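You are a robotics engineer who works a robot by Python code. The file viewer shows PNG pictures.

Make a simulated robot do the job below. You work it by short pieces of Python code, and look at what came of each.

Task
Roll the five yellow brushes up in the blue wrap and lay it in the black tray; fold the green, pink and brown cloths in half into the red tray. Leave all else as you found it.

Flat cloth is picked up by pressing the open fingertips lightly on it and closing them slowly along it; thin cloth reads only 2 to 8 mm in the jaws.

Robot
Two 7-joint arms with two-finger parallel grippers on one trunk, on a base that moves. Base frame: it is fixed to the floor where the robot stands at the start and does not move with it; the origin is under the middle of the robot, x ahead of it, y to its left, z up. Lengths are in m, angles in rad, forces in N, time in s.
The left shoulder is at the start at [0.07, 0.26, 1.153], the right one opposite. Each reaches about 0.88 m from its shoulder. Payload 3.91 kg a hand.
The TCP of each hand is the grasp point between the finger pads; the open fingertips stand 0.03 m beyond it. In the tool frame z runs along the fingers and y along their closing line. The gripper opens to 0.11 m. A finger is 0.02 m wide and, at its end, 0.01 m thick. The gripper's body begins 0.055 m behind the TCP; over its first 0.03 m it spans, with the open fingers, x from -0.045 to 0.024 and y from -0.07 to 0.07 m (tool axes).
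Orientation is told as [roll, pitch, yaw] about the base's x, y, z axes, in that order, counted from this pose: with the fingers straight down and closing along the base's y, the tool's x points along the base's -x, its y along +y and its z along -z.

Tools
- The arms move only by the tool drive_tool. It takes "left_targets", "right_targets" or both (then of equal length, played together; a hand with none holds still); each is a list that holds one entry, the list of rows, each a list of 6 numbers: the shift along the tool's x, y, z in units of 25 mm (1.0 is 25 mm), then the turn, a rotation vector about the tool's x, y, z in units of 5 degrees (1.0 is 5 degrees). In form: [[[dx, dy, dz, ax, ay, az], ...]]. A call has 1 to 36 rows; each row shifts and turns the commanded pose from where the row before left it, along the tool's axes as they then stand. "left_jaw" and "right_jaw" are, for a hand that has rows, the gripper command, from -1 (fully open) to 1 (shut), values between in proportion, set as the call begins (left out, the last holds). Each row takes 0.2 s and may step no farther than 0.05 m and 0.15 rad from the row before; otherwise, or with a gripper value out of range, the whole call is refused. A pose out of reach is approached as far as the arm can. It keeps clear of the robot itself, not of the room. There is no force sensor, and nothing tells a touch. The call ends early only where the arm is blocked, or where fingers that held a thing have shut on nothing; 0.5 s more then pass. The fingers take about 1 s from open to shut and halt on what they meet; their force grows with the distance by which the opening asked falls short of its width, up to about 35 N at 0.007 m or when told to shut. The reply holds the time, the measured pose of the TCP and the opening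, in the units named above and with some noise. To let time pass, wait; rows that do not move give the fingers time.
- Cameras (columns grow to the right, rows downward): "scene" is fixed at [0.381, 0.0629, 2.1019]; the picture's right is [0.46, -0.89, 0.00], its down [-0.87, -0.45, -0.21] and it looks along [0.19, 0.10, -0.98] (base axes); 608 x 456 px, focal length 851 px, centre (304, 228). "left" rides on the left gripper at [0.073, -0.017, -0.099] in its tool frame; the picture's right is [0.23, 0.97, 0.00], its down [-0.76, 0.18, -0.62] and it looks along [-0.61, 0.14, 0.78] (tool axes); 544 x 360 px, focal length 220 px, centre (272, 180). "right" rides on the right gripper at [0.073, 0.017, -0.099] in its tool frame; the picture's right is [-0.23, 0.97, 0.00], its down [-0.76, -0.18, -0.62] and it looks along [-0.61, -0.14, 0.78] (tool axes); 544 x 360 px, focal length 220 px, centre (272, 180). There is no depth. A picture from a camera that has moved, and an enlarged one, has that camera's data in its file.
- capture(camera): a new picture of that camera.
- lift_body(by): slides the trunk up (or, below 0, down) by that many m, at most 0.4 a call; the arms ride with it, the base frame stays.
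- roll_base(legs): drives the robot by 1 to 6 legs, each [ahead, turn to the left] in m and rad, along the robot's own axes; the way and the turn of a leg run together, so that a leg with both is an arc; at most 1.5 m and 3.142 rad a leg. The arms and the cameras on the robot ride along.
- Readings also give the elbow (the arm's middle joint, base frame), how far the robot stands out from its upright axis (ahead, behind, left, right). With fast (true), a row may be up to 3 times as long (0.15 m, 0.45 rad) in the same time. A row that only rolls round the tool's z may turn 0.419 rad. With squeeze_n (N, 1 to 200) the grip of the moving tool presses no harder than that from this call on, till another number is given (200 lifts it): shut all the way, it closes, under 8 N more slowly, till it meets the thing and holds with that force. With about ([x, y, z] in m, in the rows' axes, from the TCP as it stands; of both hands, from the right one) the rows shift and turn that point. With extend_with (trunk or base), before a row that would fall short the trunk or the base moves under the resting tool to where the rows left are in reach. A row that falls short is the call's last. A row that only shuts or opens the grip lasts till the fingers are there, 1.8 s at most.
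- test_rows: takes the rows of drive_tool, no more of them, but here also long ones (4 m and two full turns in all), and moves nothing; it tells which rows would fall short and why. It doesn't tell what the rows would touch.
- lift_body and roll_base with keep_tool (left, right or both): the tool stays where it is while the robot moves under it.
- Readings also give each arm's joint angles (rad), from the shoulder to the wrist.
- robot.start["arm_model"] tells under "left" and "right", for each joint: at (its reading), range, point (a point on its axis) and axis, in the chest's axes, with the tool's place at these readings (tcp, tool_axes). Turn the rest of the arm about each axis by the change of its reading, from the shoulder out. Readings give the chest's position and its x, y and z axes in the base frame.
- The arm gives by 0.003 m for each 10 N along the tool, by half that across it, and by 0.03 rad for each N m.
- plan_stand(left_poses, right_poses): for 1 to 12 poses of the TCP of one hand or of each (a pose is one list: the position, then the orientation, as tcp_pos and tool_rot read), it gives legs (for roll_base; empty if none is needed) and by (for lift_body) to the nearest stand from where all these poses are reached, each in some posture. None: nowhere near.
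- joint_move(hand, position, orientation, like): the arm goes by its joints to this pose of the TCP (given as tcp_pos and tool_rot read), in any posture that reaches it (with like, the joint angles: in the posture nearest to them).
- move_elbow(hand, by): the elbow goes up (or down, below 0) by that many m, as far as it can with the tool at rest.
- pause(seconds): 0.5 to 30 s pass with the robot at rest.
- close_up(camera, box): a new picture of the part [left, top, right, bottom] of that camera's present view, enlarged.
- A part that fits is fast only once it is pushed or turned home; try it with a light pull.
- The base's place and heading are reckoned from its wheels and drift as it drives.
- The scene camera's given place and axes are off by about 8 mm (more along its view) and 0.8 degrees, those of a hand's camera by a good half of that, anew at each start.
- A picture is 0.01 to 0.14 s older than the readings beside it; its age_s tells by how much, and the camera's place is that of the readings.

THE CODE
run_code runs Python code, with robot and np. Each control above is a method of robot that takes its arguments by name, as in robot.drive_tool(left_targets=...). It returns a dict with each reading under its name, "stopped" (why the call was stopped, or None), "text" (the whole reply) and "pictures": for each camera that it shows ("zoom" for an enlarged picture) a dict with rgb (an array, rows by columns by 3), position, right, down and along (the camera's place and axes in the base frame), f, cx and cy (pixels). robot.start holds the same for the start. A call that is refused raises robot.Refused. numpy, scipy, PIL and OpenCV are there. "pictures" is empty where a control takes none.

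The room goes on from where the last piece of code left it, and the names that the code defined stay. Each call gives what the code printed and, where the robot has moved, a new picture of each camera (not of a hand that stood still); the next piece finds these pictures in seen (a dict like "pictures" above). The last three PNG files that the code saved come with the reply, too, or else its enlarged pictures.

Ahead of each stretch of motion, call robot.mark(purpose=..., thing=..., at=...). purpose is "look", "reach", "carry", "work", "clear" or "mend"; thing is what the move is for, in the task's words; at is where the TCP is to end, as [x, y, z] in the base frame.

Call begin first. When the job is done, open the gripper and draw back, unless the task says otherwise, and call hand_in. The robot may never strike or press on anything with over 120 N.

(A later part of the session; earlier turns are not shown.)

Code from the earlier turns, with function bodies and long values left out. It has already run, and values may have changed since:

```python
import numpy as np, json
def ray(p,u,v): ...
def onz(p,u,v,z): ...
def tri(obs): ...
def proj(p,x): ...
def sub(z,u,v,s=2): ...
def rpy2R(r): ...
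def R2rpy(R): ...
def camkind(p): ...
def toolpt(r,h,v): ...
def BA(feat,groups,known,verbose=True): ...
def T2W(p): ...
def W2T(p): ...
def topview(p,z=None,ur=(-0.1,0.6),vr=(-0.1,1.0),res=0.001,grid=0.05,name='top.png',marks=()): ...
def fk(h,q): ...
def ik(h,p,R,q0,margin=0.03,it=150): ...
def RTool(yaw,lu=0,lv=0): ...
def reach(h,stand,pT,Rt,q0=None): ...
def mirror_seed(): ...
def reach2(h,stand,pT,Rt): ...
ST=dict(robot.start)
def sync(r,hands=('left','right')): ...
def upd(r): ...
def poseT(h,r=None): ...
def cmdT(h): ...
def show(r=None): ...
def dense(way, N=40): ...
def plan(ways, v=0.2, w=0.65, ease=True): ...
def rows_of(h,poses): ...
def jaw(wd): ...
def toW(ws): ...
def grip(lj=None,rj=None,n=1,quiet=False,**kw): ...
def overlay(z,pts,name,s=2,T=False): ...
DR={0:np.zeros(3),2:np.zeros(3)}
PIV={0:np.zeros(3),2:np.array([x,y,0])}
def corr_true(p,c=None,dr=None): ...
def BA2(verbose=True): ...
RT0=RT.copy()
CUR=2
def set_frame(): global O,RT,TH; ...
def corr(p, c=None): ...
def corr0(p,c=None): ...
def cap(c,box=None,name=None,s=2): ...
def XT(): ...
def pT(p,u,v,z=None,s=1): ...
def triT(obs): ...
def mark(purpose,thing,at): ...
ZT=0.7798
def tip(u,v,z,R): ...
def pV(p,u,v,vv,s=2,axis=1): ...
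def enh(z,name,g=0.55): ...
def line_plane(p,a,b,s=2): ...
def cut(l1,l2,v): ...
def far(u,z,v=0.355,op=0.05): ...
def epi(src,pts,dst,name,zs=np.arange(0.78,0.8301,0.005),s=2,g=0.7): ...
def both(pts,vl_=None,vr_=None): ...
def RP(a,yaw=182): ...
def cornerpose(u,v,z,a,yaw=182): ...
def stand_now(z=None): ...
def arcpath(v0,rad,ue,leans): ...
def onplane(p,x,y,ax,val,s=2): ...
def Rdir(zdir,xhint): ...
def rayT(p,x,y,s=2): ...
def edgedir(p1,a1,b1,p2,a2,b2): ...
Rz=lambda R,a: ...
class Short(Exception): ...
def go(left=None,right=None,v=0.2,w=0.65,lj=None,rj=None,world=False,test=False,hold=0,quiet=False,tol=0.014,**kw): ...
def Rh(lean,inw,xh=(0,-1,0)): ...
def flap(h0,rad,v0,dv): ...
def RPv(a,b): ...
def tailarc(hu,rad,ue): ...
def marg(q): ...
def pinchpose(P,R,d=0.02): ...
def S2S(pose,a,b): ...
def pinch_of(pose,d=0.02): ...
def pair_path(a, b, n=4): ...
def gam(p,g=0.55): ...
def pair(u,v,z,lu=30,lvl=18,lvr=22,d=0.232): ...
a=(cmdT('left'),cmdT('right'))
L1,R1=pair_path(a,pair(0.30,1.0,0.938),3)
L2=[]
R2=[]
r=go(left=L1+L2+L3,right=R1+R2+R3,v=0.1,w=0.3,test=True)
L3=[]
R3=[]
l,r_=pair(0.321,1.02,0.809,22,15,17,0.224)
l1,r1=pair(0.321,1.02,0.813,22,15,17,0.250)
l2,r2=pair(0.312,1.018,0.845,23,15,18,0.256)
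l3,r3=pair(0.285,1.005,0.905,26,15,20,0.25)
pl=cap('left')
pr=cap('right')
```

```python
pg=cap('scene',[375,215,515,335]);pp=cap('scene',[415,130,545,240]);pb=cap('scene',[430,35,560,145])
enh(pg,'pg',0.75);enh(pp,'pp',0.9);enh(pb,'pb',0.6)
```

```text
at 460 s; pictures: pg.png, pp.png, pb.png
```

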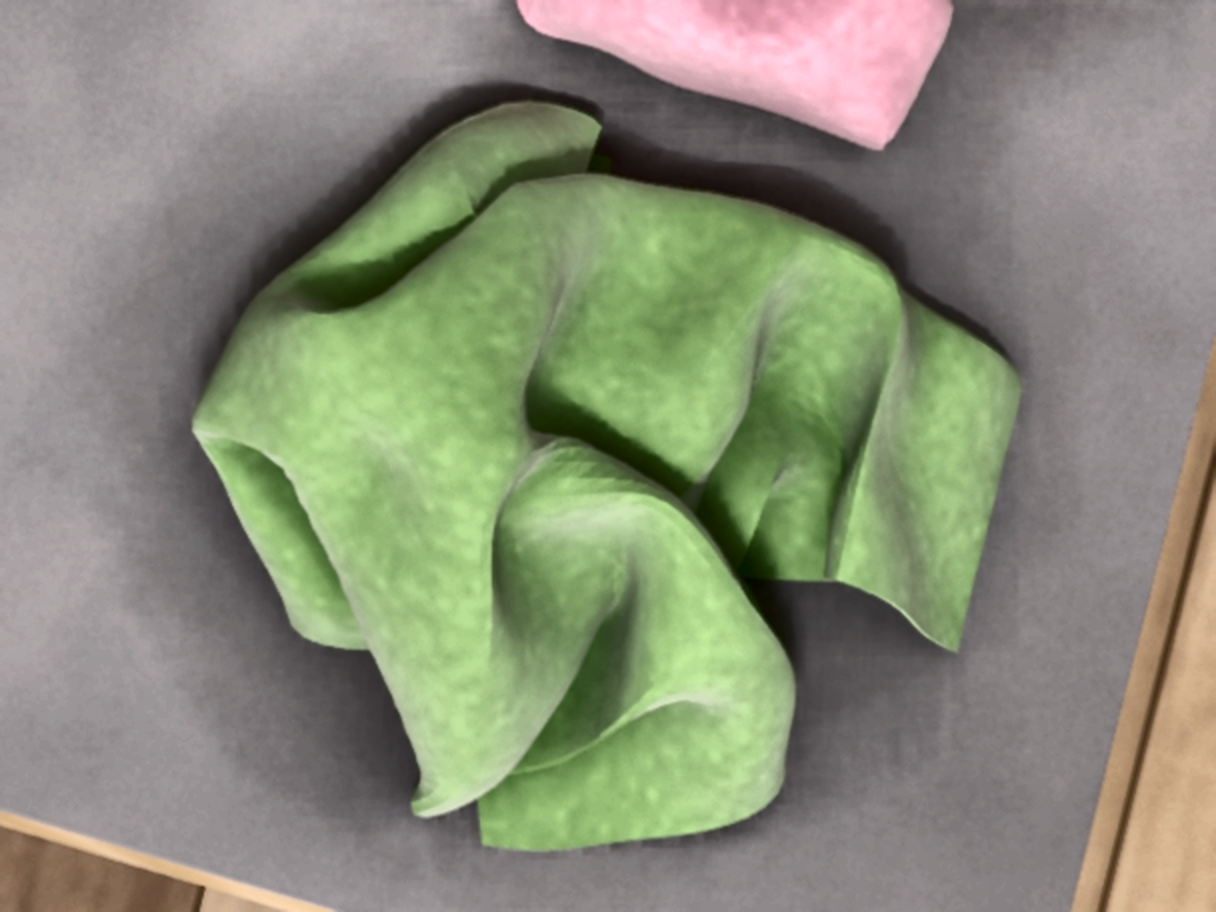

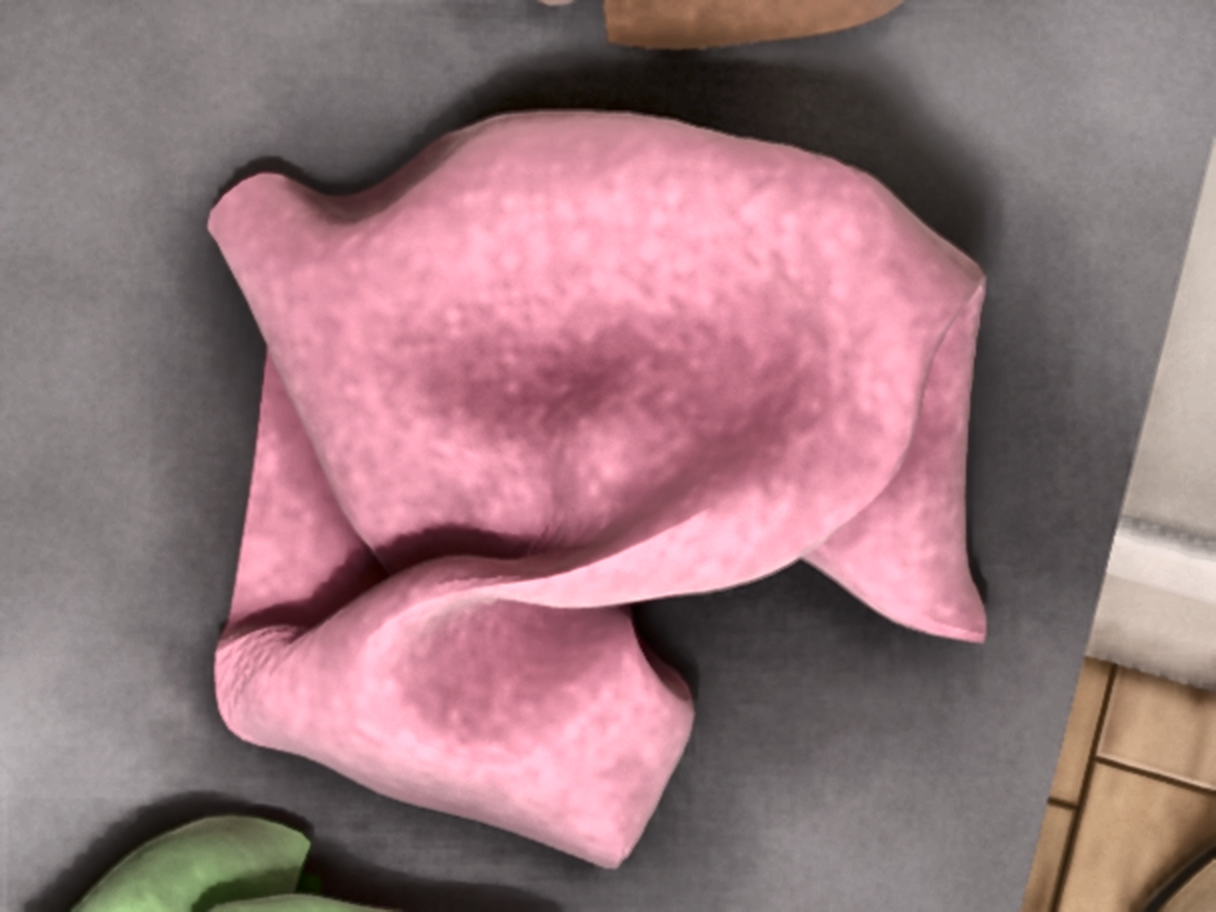

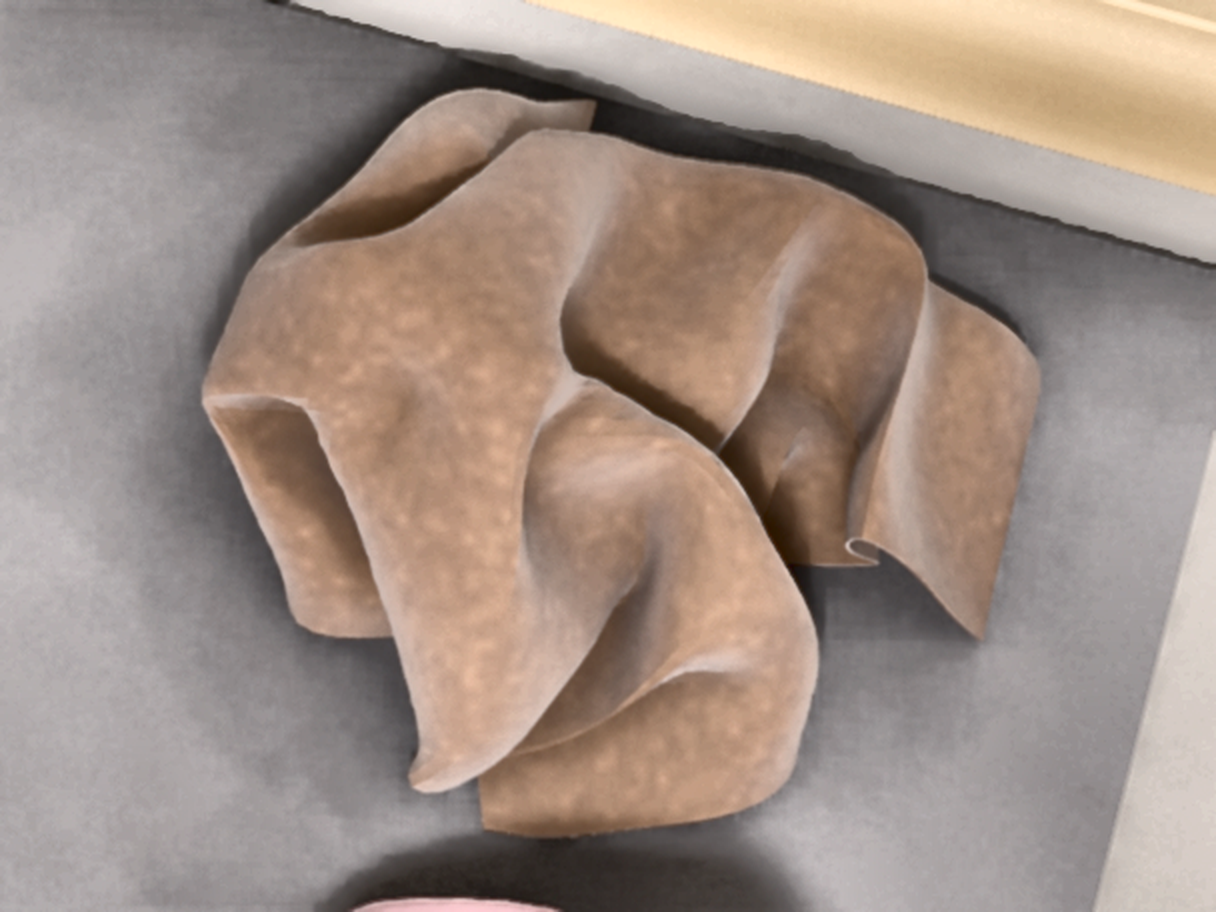

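```python
for z in(0.782,0.81):
    print('z',z,'gA',pT(pg,957,652,z,2),'gB',pT(pg,483,845,z,2),'gC',pT(pg,600,125,z,2))
    print('  pA',pT(pp,984,640,z,2),'pB',pT(pp,615,866,z,2),'pC',pT(pp,210,220,z,2))
    print('  bA',pT(pb,983,640,z,2),'bB',pT(pb,483,828,z,2),'bC',pT(pb,595,102,z,2))
enh(robot.start['pictures']['right'],'s_r',0.8)
```

```text
z 0.782 gA [0.0842 0.0343 0.782 ] gB [0.018  0.1175 0.782 ] gC [0.1699 0.1328 0.782 ]
  pA [0.2456 0.0182 0.782 ] pB [0.182  0.0754 0.782 ] pC [0.2837 0.1828 0.782 ]
  bA [0.4076 0.0325 0.782 ] bB [0.3415 0.1175 0.782 ] bC [0.4953 0.1335 0.782 ]
z 0.81 gA [0.0792 0.0395 0.81  ] gB [0.0144 0.1209 0.81  ] gC [0.1631 0.1359 0.81  ]
  pA [0.2372 0.0237 0.81  ] pB [0.175  0.0798 0.81  ] pC [0.2745 0.1848 0.81  ]
  bA [0.3958 0.0378 0.81  ] bB [0.3311 0.121  0.81  ] bC [0.4816 0.1366 0.81  ]
at 460 s; pictures: s_r.png
```

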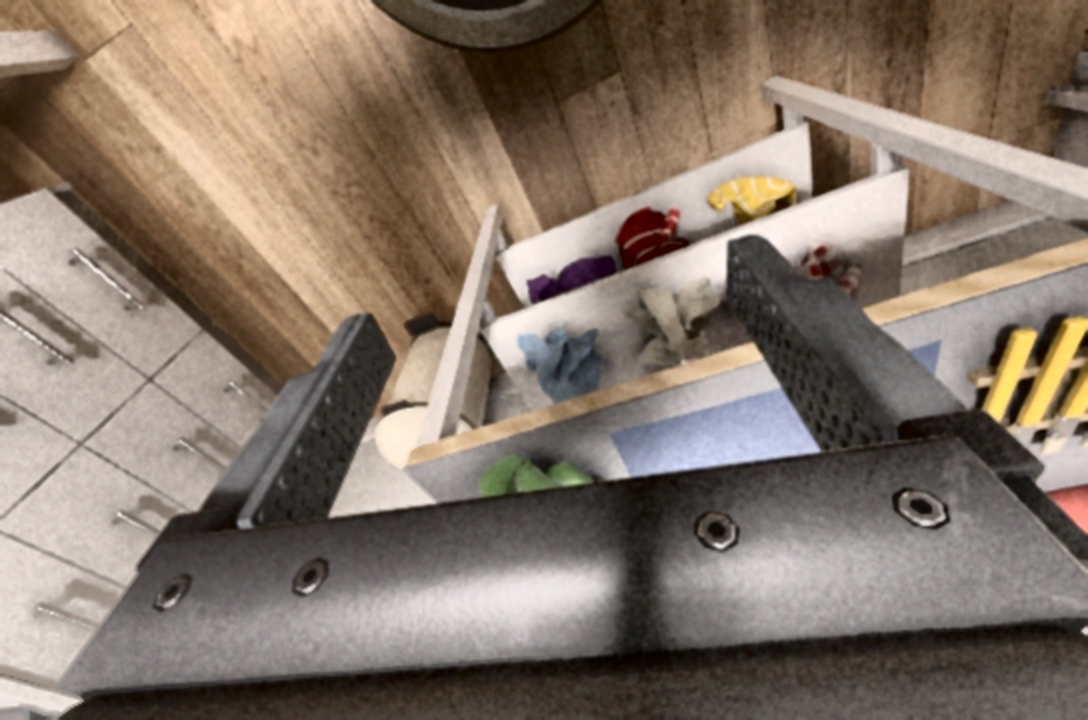

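```python
qL=np.array(ST['left_joint angles']);qR=np.array(ST['right_joint angles'])
def chain(h,st,poses,q):
    out=[]
    for p in poses:
        q,e,el=reach(h,st,*p,q);out.append('   %s e%.3f m%.2f q%s el%s'%(np.round(p[0],2),e,marg(q),np.round(q,2),np.round(el,2)))
    print('\n'.join(out))
for hd in(0,8):
    st=(-0.302,0.603,hd,1.154);print('HEADING',hd)
    print(' right picks')
    chain('right',st,[((0.2,0.3,0.95),RTool(90)),((0.104,0.044,0.811),RTool(90)),((0.26,0.03,0.811),RTool(90)),((0.34,0.11,0.811),RTool(90)),tip(0.427,0.043,0.781,RTool(90,0,-25)),tip(0.42,0.043,0.781,RTool(180,25))],qR)
    print(' right hang+tray')
    chain('right',st,[((0.104,0.044,0.811),RTool(90)),tip(0.11,0.2,1.0,Rh(10,25)),tip(0.14,0.40,1.13,Rh(20,45)),tip(0.2,0.45,1.08,Rh(42,18)),tip(0.33,0.565,1.05,Rh(55,15)),tip(0.46,0.565,0.92,Rh(55,15)),tip(0.35,0.565,0.81,Rh(28,15))],qR)
    print(' left')
    chain('left',st,[((0.3,0.85,0.95),Rh(25,-20)),((0.13,0.48,0.88),Rdir([0,-1,-0.25],[0,0,1])),tip(0.2,0.7,1.08,Rh(42,-18)),tip(0.33,0.815,1.05,Rh(55,-15)),tip(0.46,0.815,0.92,Rh(55,-15)),tip(0.35,0.815,0.81,Rh(28,-15))],qL)
```

```text
HEADING 0
 right picks
   [0.2  0.3  0.95] e0.000 m0.03 q[ 1.89  0.73 -1.85  1.89 -1.43  0.2   1.14] el[0.06 0.11 1.24]
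   [0.1  0.04 0.81] e0.000 m0.24 q[ 1.71  1.31 -2.04  1.73 -1.23 -0.02  0.41] el[-0.11 -0.02  1.16]
   [0.26 0.03 0.81] e0.000 m0.29 q[ 1.62  0.86 -2.09  0.96 -1.18  0.29  0.16] el[0.04 0.07 1.15]
   [0.34 0.11 0.81] e0.000 m0.27 q[ 1.55  0.51 -2.17  0.56 -1.2   0.5   0.15] el[0.11 0.18 1.13]
   [0.43 0.06 0.81] e0.050 m0.03 q[ 1.54  0.34 -2.54  0.5  -0.98  0.37  0.4 ] el[0.13 0.23 1.12]
   [0.41 0.04 0.81] e0.000 m0.03 q[ 1.61  0.66 -2.54  0.76 -0.38  0.45 -0.98] el[0.08 0.12 1.14]
 right hang+tray
   [0.1  0.04 0.81] e0.000 m0.20 q[ 1.61  1.32 -1.91  1.72 -1.27 -0.04  0.39] el[-0.11 -0.02  1.15]
   [0.11 0.19 1.03] e0.000 m0.09 q[ 2.16  1.4  -1.81  2.1  -1.38  0.47  0.78] el[-0.15 -0.02  1.2 ]
   [0.13 0.38 1.15] e0.000 m0.26 q[ 2.17  1.16 -1.64  2.26 -0.85  0.46  1.35] el[-0.08  0.01  1.25]
   [0.18 0.44 1.1 ] e0.000 m0.07 q[ 2.22  0.67 -1.76  2.45 -1.15 -0.28  1.68] el[0.02 0.13 1.34]
   [0.31 0.56 1.07] e0.000 m0.38 q[ 1.97  0.3  -1.81  1.98 -1.09 -0.66  1.5 ] el[0.11 0.26 1.29]
   [0.44 0.56 0.94] e0.000 m0.64 q[ 1.64  0.26 -1.93  1.43 -0.53 -0.6   0.85] el[0.14 0.27 1.17]
   [0.34 0.56 0.84] e0.000 m0.61 q[ 1.54  0.26 -1.84  1.5  -0.86 -0.37  1.1 ] el[0.14 0.28 1.13]
 left
   [0.3  0.85 0.95] e0.000 m0.60 q[ 1.87  0.8  -1.97  1.84 -0.82 -0.03 -2.17] el[0.04 1.11 1.23]
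   [0.13 0.48 0.88] e0.000 m0.68 q[ 1.16  0.35 -1.75  1.83 -0.05 -0.01 -2.04] el[0.1  0.96 1.  ]
   [0.18 0.71 1.1 ] e0.000 m0.12 q[ 2.3   0.47 -1.86  2.4  -1.06 -0.31 -1.31] el[0.04 1.01 1.38]
   [0.31 0.82 1.07] e0.000 m0.38 q[ 2.01  0.81 -1.91  2.13 -0.81 -0.56 -2.09] el[0.03 1.12 1.26]
   [0.44 0.82 0.94] e0.000 m0.45 q[ 1.64  0.65 -1.94  1.57 -0.37 -0.45 -2.55] el[0.09 1.07 1.16]
   [0.34 0.82 0.84] e0.000 m0.62 q[ 1.59  0.65 -1.95  1.65 -0.71 -0.25 -2.28] el[0.09 1.07 1.15]
HEADING 8
 right picks
   [0.2  0.3  0.95] e0.000 m0.03 q[ 1.98  0.94 -1.94  2.05 -1.43  0.19  1.22] el[0.07 0.1  1.24]
   [0.1  0.04 0.81] e0.000 m0.18 q[ 1.85  1.56 -2.14  1.8  -1.28 -0.06  0.37] el[-0.11 -0.02  1.15]
   [0.26 0.03 0.81] e0.000 m0.34 q[ 1.72  1.11 -2.21  1.15 -1.13  0.26  0.22] el[0.04 0.06 1.16]
   [0.34 0.11 0.81] e0.000 m0.34 q[ 1.64  0.83 -2.19  0.93 -1.12  0.37  0.31] el[0.11 0.13 1.16]
   [0.43 0.06 0.81] e0.027 m0.03 q[ 1.53  0.51 -2.54  0.51 -1.02  0.37  0.36] el[0.16 0.23 1.12]
   [0.41 0.04 0.81] e0.000 m0.03 q[ 1.7   0.92 -2.54  0.97 -0.41  0.33 -1.04] el[0.09 0.1  1.16]
 right hang+tray
   [0.1  0.04 0.81] e0.000 m0.18 q[ 1.57  1.56 -1.86  1.8  -1.29 -0.07  0.37] el[-0.11 -0.02  1.15]
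   [0.11 0.19 1.03] e0.000 m0.03 q[ 1.    1.67 -0.59  2.18 -1.44  0.5   0.77] el[-0.15 -0.02  1.19]
   [0.13 0.38 1.15] e0.000 m0.03 q[ 1.35  1.17 -0.39  2.36 -1.44  0.51  1.41] el[0.01 0.04 1.15]
   [0.18 0.44 1.1 ] e0.024 m0.03 q[ 2.06  0.84 -1.44  2.48 -1.44 -0.13  1.71] el[0.08 0.13 1.29]
   [0.31 0.56 1.07] e0.000 m0.07 q[ 1.87  0.46 -1.64  2.12 -1.4  -0.71  1.64] el[0.16 0.26 1.26]
   [0.44 0.56 0.94] e0.000 m0.81 q[ 1.52  0.5  -1.69  1.6  -0.66 -0.76  0.76] el[0.17 0.25 1.13]
   [0.34 0.56 0.84] e0.000 m0.43 q[ 1.4   0.48 -1.61  1.65 -1.03 -0.52  1.09] el[0.17 0.26 1.1 ]
 left
   [0.3  0.85 0.95] e0.000 m0.65 q[ 1.82  0.59 -1.92  1.68 -0.8   0.04 -2.22] el[0.03 1.1  1.22]
   [0.13 0.48 0.88] e0.000 m0.60 q[ 1.14  0.19 -1.69  1.7  -0.17  0.08 -2.06] el[0.06 0.96 0.99]
   [0.18 0.71 1.1 ] e0.000 m0.26 q[ 2.17  0.36 -1.74  2.26 -1.07 -0.3  -1.46] el[0.02 1.02 1.36]
   [0.31 0.82 1.07] e0.000 m0.53 q[ 1.91  0.64 -1.8   1.99 -0.78 -0.52 -2.18] el[0.01 1.11 1.25]
   [0.44 0.82 0.94] e0.000 m0.38 q[ 1.58  0.44 -1.85  1.39 -0.4  -0.37 -2.62] el[0.06 1.05 1.15]
   [0.34 0.82 0.84] e0.000 m0.63 q[ 1.54  0.45 -1.85  1.47 -0.75 -0.19 -2.37] el[0.06 1.05 1.13]
at 460 s; pictures: none, as the robot has not moved
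```

```python
mark('reach','green cloth',(0.10,0.045,0.811))
r=robot.roll_base(legs=[[0.0,-0.262]]);upd(r);sync(r)
CUR_old=CUR;CUR=3;PIV[3]=PIV[2].copy();DR[3]=DR[2].copy();set_frame()
print(r['stopped'],np.round(stand_now(),3));show();print(W2T(ST['left_elbow']),W2T(ST['right_elbow']))
pl0=cap('left');pr0=cap('right');enh(pl0,'pl',0.7);enh(pr0,'pr',0.7)
```

```text
None [-0.3    0.604  4.374  1.154]
t 461.8 stopped None chest z 1.1544
  left T [0.3911 0.9622 0.9215] rpy [-26.7 -14.2  79.8] w 0.0256 err mm [0. 0. 0.] 0.0 deg q [ 1.86  0.47 -2.19  1.36 -0.91 -0.12 -2.54]
  right T [0.3276 0.7184 0.9206] rpy [-27.4 -18.7  81. ] w 0.0258 err mm [0. 0. 0.] 0.0 deg q [ 1.66 -0.07 -1.74  1.31 -1.14 -0.36  1.66]
[0.0777 1.0412 1.2369] [0.1588 0.4334 1.183 ]
at 462 s; pictures: scene, right, left, pl.png, pr.png
```

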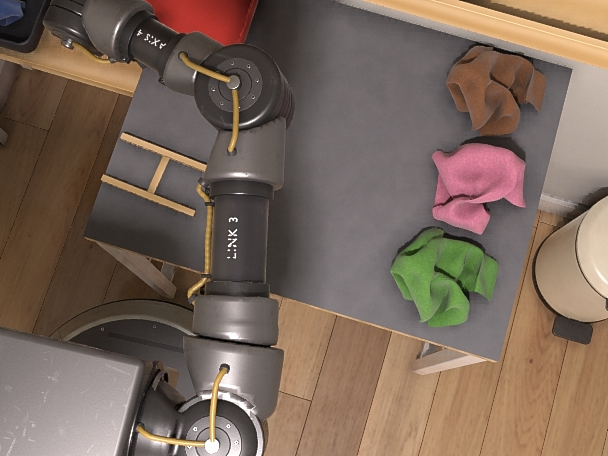

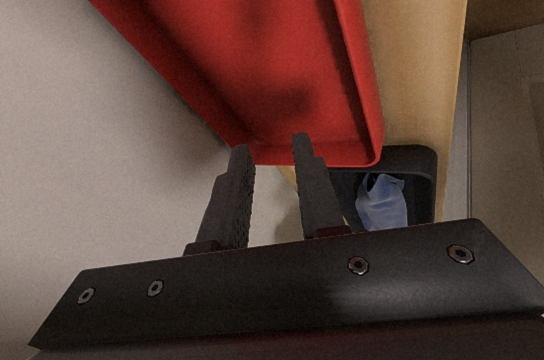

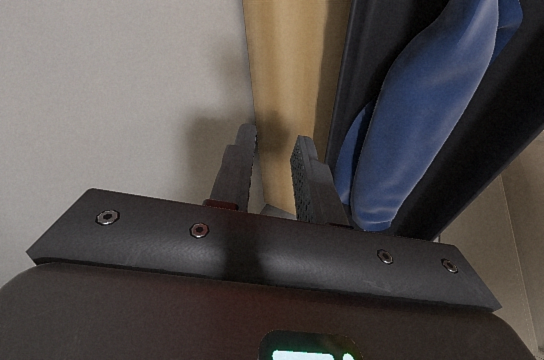

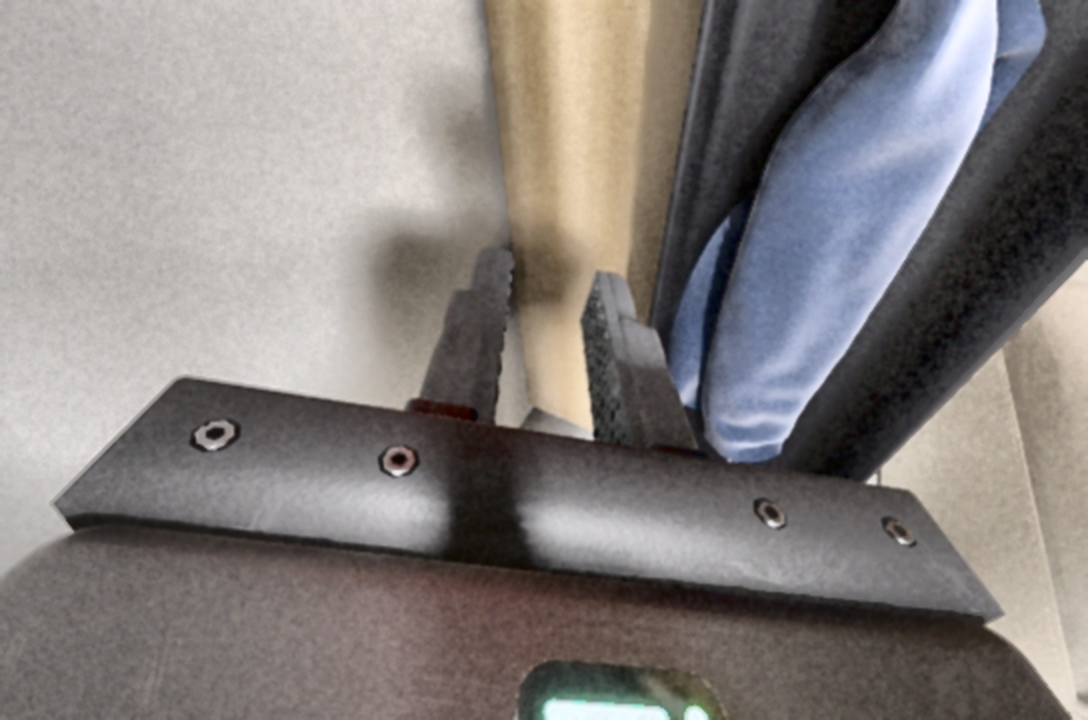

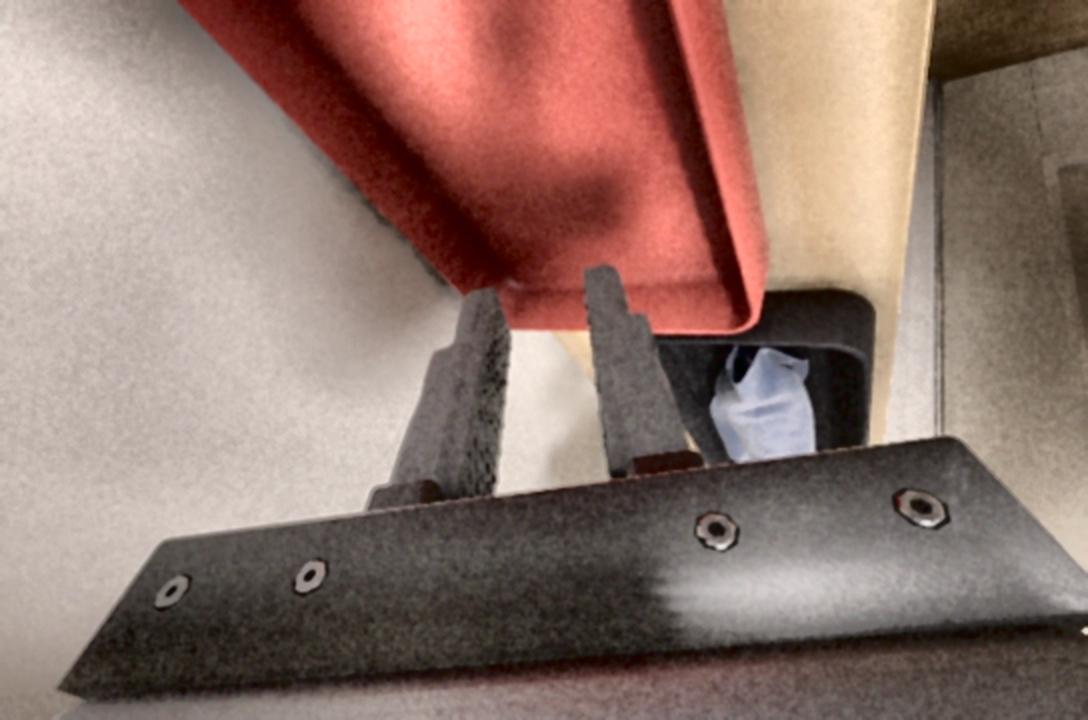

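```python
Rw=[((0.26,0.55,0.945),RTool(85,20,15)),((0.15,0.22,0.94),RTool(90,8,4)),((0.104,0.06,0.915),RTool(90)),((0.104,0.044,0.885),RTool(90))]
r=go(right=Rw,v=0.3,test=True)
if 'every row' in r['text']:
    go(right=Rw,v=[0.3,0.3,0.25,0.12],rj=0.036);print(W2T(ST['right_elbow']))
    pr1=cap('right');enh(pr1,'pr',0.7)
    a=topview(pr1,z=ZT+0.001,ur=(-0.04,0.32),vr=(-0.04,0.2),res=0.0004,grid=0.02,name='tr.png')
    a=topview(pg,z=ZT+0.001,ur=(-0.04,0.32),vr=(-0.04,0.2),res=0.0004,grid=0.02,name='ts.png')
```

```text
14 rows: every row is in reach
Traceback (most recent call last):
  File "code170", line 4, in <module>
    go(right=Rw,v=[0.3,0.3,0.25,0.12],rj=0.036);print(W2T(ST['right_elbow']))
    ~~^^^^^^^^^^^^^^^^^^^^^^^^^^^^^^^^^^^^^^^^^
  File "code122", line 13, in go
    r=robot.drive_tool(**a,**kw);upd(r)
Refused: row 2 steps farther than a row can; nothing moved
at 462 s; pictures: scene
```

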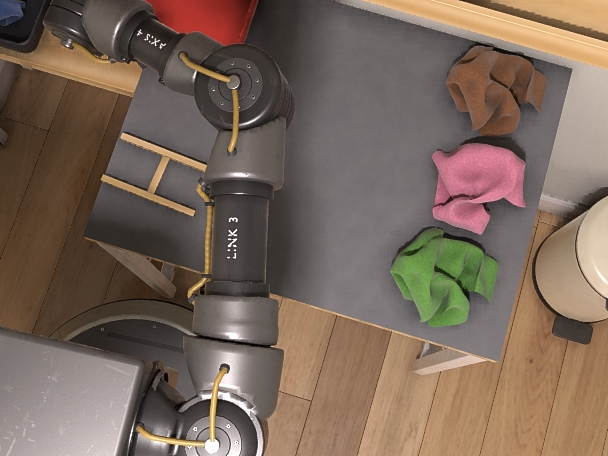

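```python
go(right=Rw,v=[0.24,0.24,0.22,0.12],rj=0.036);print(W2T(ST['right_elbow']))
pr1=cap('right');enh(pr1,'pr',0.7)
a=topview(pr1,z=ZT+0.001,ur=(-0.04,0.32),vr=(-0.04,0.2),res=0.0004,grid=0.02,name='tr.png')
a=topview(pg,z=ZT+0.001,ur=(-0.04,0.32),vr=(-0.04,0.2),res=0.0004,grid=0.02,name='ts.png')
```

```text
STOPPED/SHORT None ['right hand out of reach, approached as far as the arm can: row 16 (row 16: joint 3, 5 at its end (1 is at the shoulder); short by 0.007 m and 0.0 rad)']
t 465.7 stopped None chest z 1.1547
  left T [0.3911 0.962  0.9213] rpy [-26.7 -14.2  79.8] w 0.0256 err mm [ 0.1 -0.2 -0.2] 0.0 deg q [ 1.86  0.47 -2.19  1.36 -0.91 -0.12 -2.54]
  right T [0.1072 0.0658 0.9144] rpy [-0.2 -0.2 89.9] w 0.0358 err mm [ 3.2 21.8 29.4] 0.3 deg q [ 2.5   1.41 -2.56  1.92 -1.46  0.1   0.53]
Traceback (most recent call last):
  File "code171", line 1, in <module>
    go(right=Rw,v=[0.24,0.24,0.22,0.12],rj=0.036);print(W2T(ST['right_elbow']))
    ~~^^^^^^^^^^^^^^^^^^^^^^^^^^^^^^^^^^^^^^^^^^^
  File "code122", line 17, in go
    print('STOPPED/SHORT',r['stopped'],[l for l in r['text'].split('\n') if 'row' in l or 'short' in l]);show();sync(r,list(pl));raise Short()
                                                                                                                                 ^^^^^^^^^^^^^
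Short
at 466 s; pictures: scene, right
```

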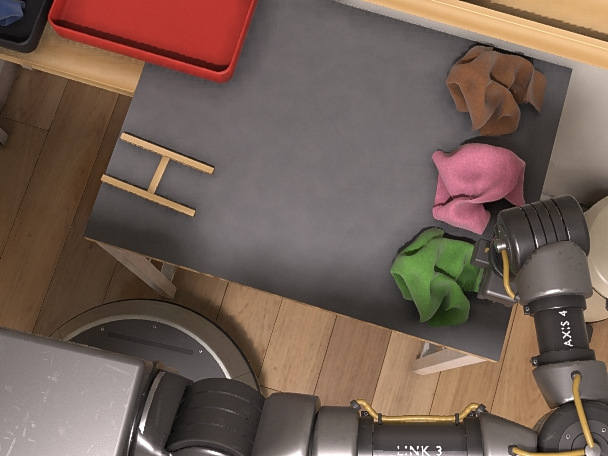

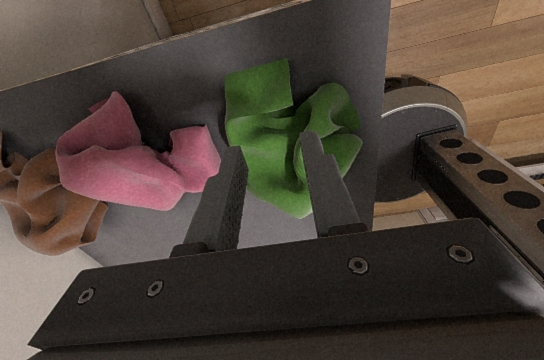

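```python
pr1=cap('right');enh(pr1,'pr',0.7)
a=topview(gam(pr1,0.7),z=ZT+0.001,ur=(-0.04,0.32),vr=(-0.04,0.2),res=0.0004,grid=0.02,name='tr.png')
a=topview(pg,z=ZT+0.001,ur=(-0.04,0.32),vr=(-0.04,0.2),res=0.0004,grid=0.02,name='ts.png')
```

```text
at 466 s; pictures: pr.png, tr.png, ts.png
```

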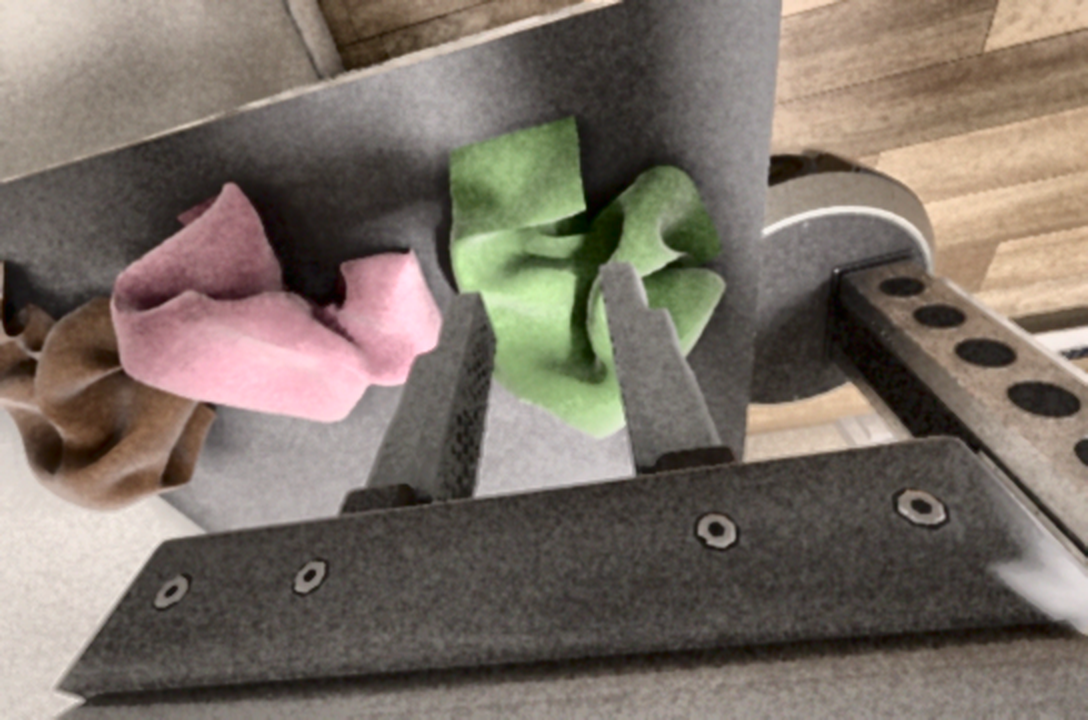

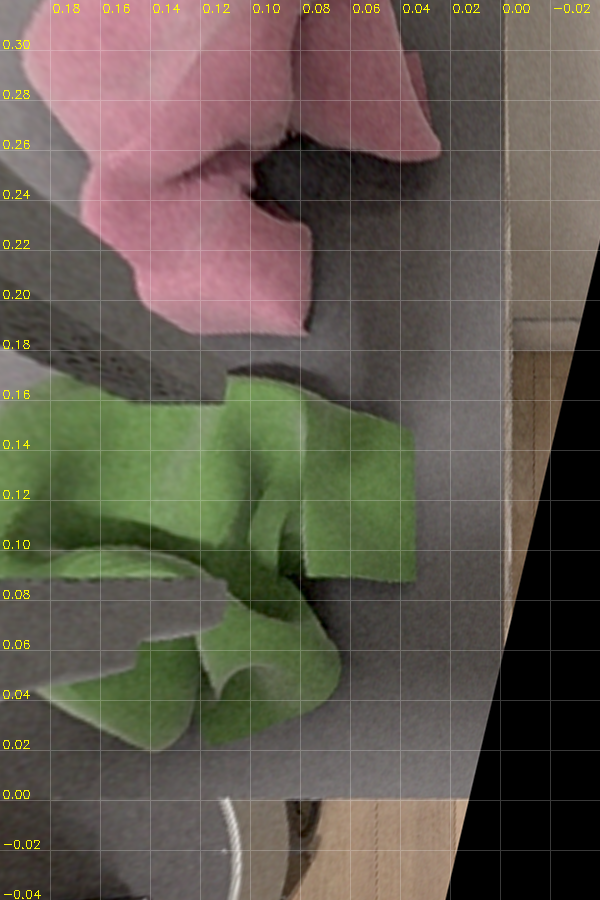

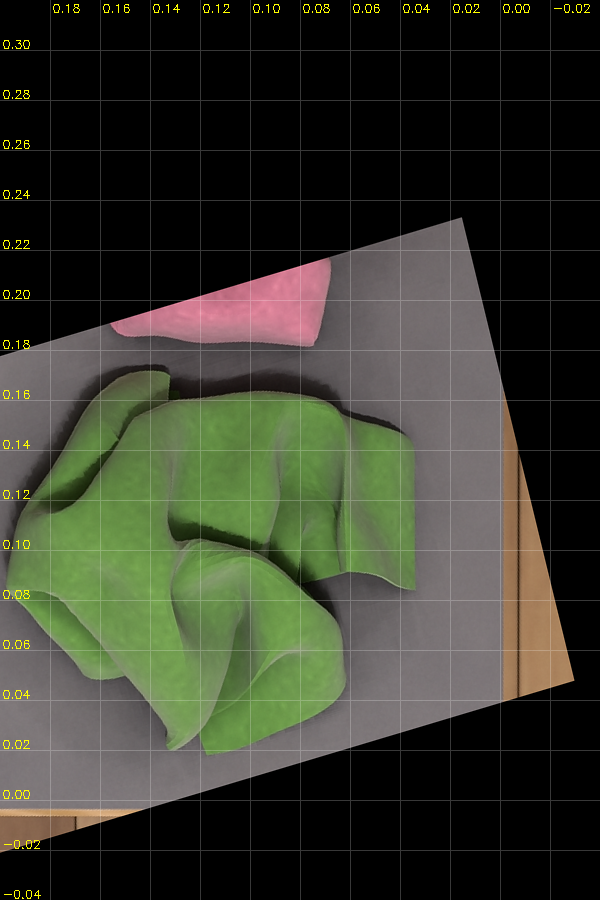

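```python
DR[3][:2]+=(RT0@np.array([-0.004,0.0007,0]))[:2];set_frame()
print('A',pT(pr1,574,116,0.781,2),pT(pg,957,652,0.781,2),'B',pT(pr1,722,248,0.781,2),pT(pg,483,845,0.781,2))
mark('reach','green cloth',(0.109,0.0445,0.81))
Rg=RTool(90)
Rw=[((0.108,0.050,0.875),Rg),((0.108,0.0445,0.84),Rg),((0.108,0.0445,0.8098),Rg)]
r=go(right=Rw,v=0.12,test=True)
if 'every row' in r['text']:
    go(right=Rw,v=[0.12,0.1,0.05],rj=0.033)
    pr=cap('right');enh(pr,'pr',0.7)
```

```text
A [0.0839 0.0344 0.781 ] [0.0843 0.0341 0.781 ] B [0.0178 0.1148 0.781 ] [0.0181 0.1174 0.781 ]
6 rows: every row is in reach
t 467.6 stopped None chest z 1.1546
  left T [0.3865 0.9627 0.9219] rpy [-26.8 -14.2  79.8] w 0.0256 err mm [-0.5 -0.2  0.4] 0.1 deg q [ 1.86  0.47 -2.19  1.36 -0.91 -0.12 -2.54]
  right T [0.1082 0.0446 0.8117] rpy [-0.2 -0.2 90.3] w 0.0328 err mm [0.2 0.1 1.9] 0.4 deg q [ 1.92  1.42 -2.29  1.76 -1.19 -0.01  0.39]
at 468 s; pictures: scene, right, pr.png
```

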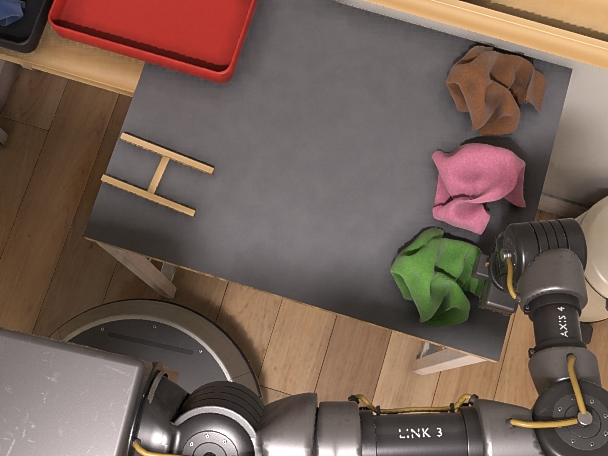

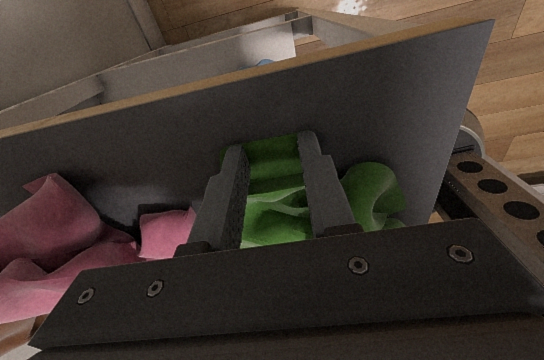

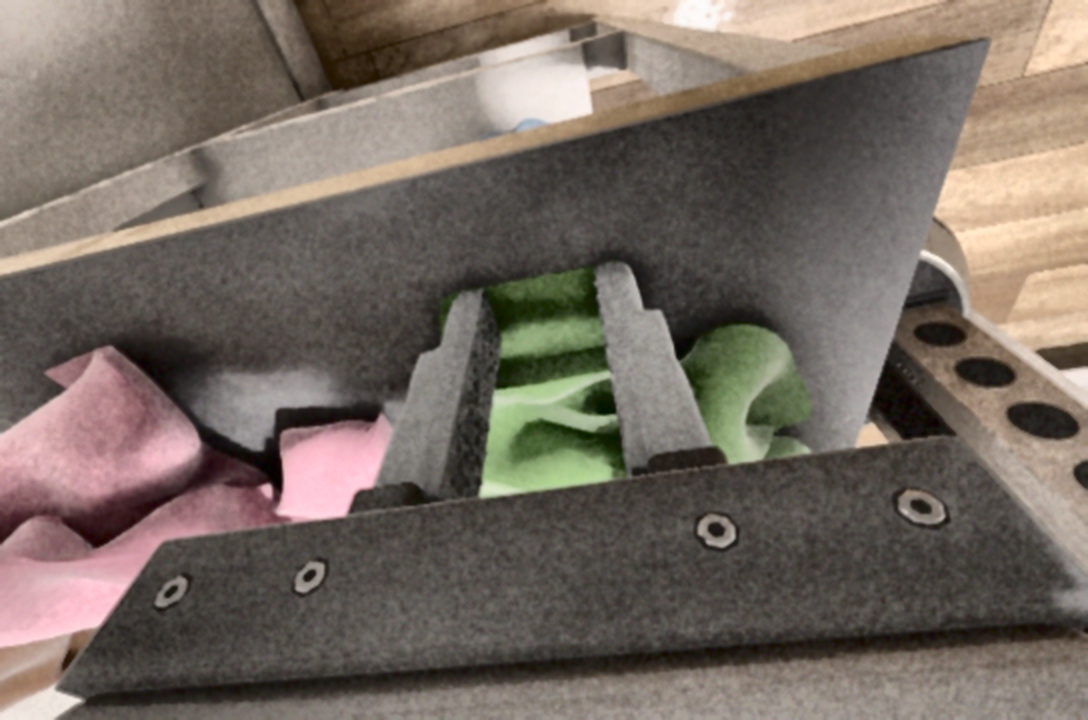

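```python
grip(rj=0,n=10,squeeze_n=7.5)
grip(rj=0,n=2,squeeze_n=15)
pr=cap('right');enh(pr,'pr',0.7)
```

```text
t 472.1 stopped None chest z 1.1545
  left T [0.3865 0.9627 0.922 ] rpy [-26.8 -14.2  79.8] w 0.0256 err mm [-0.5 -0.2  0.5] 0.1 deg q [ 1.86  0.47 -2.19  1.36 -0.91 -0.12 -2.54]
  right T [0.1072 0.0447 0.8115] rpy [ 0.1 -0.2 90.3] w 0.0016 err mm [-0.8  0.2  1.7] 0.3 deg q [ 1.92  1.41 -2.28  1.76 -1.2  -0.01  0.39]
t 472.6 stopped None chest z 1.1545
  left T [0.3865 0.9627 0.922 ] rpy [-26.8 -14.2  79.8] w 0.0256 err mm [-0.5 -0.2  0.5] 0.1 deg q [ 1.86  0.47 -2.19  1.36 -0.91 -0.12 -2.54]
  right T [0.1072 0.0447 0.8115] rpy [ 0.1 -0.2 90.3] w 0.0016 err mm [-0.8  0.2  1.7] 0.3 deg q [ 1.92  1.41 -2.28  1.76 -1.2  -0.01  0.39]
at 473 s; pictures: scene, right, pr.png
```

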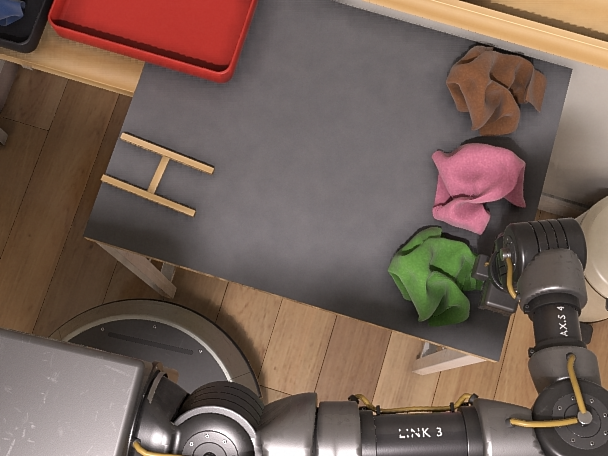

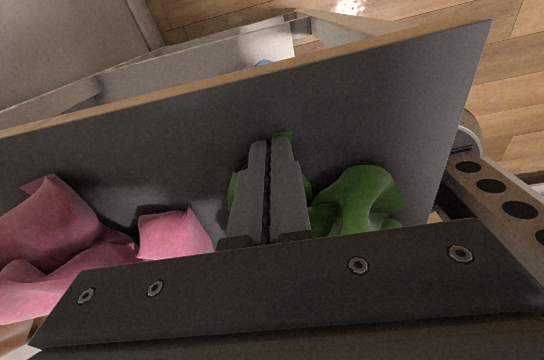

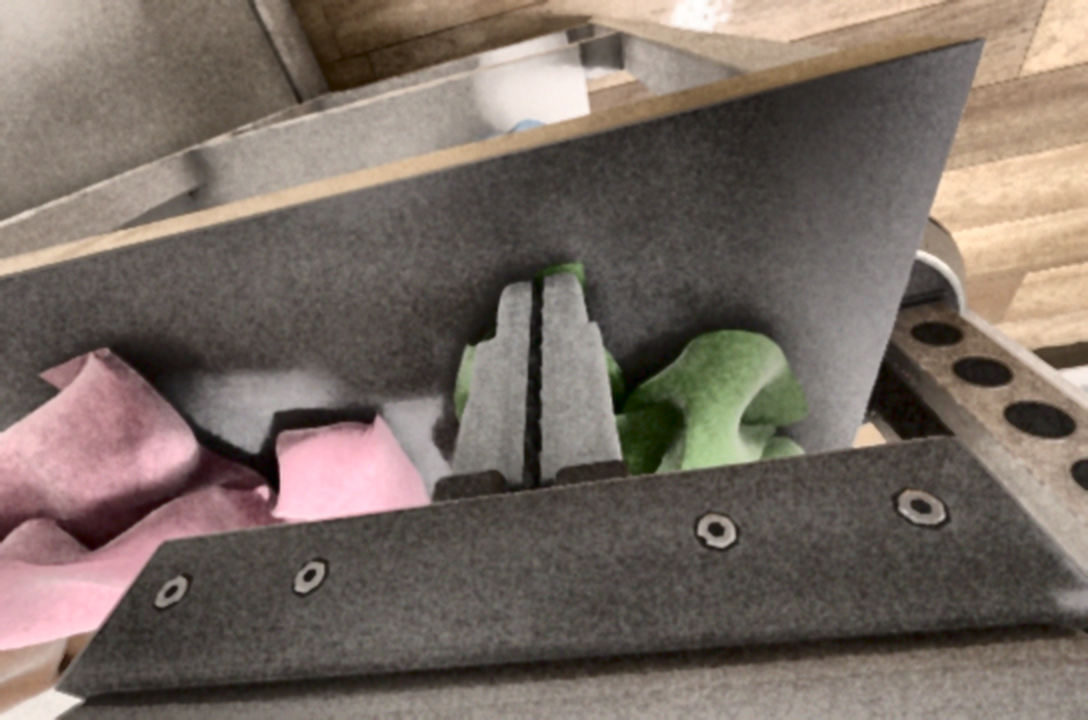

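```python
mark('work','green cloth',(0.14,0.36,1.17))
def RS(tilt,az=0):  # left hand sideways, pointing to the right; az>0 turns the fingers toward +u
    t,a=np.radians([tilt,az]);return Rdir([np.sin(a)*np.cos(t),-np.cos(a)*np.cos(t),-np.sin(t)],[0,0,1] if tilt<60 else [np.sin(a),-np.cos(a),0])
Rw=[tip(0.106,0.05,0.825,Rh(5,5)),tip(0.10,0.08,0.92,Rh(18,18)),tip(0.10,0.13,1.03,Rh(25,28)),tip(0.11,0.22,1.12,Rh(25,38)),tip(0.15,0.38,1.15,Rh(25,40))]
Lw=[((0.375,0.95,0.935),RTool(82,25,9)),((0.32,0.88,0.96),Rh(22,-12)),((0.25,0.78,0.97),Rh(18,-38)),((0.19,0.68,0.96),RS(30,5)),((0.15,0.60,0.94),RS(15,0))]
r=go(left=Lw,right=Rw,v=0.18,test=True)
if 'every row' in r['text']:
    go(left=Lw,right=Rw,v=[0.08,0.16,0.18,0.18,0.16],lj=0.036);print(W2T(ST['left_elbow']),W2T(ST['right_elbow']))
    pl=cap('left');pr=cap('right');ps=cap('scene',[180,110,460,320]);enh(pl,'pl',0.7);enh(pr,'pr',0.7);enh(ps,'ps',0.75)
```

```text
18 rows: every row is in reach
t 477.1 stopped None chest z 1.1555
  left T [0.1495 0.5999 0.9405] rpy [ 0.1 75.  90.3] w 0.0356 err mm [-0.5 -0.1  0.5] 0.2 deg q [ 1.27  0.57 -1.65  1.94 -0.21  0.18 -1.96]
  right T [0.1391 0.3603 1.1714] rpy [-31.5 -35.6 109.9] w 0.0016 err mm [-1.2 -0.4  0.6] 0.3 deg q [ 1.84  1.22 -1.01  2.29 -1.26  0.47  1.31]
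[0.0518 1.0707 1.054 ] [-0.0428  0.0163  1.213 ]
at 478 s; pictures: scene, right, left, pl.png, pr.png, ps.png
```

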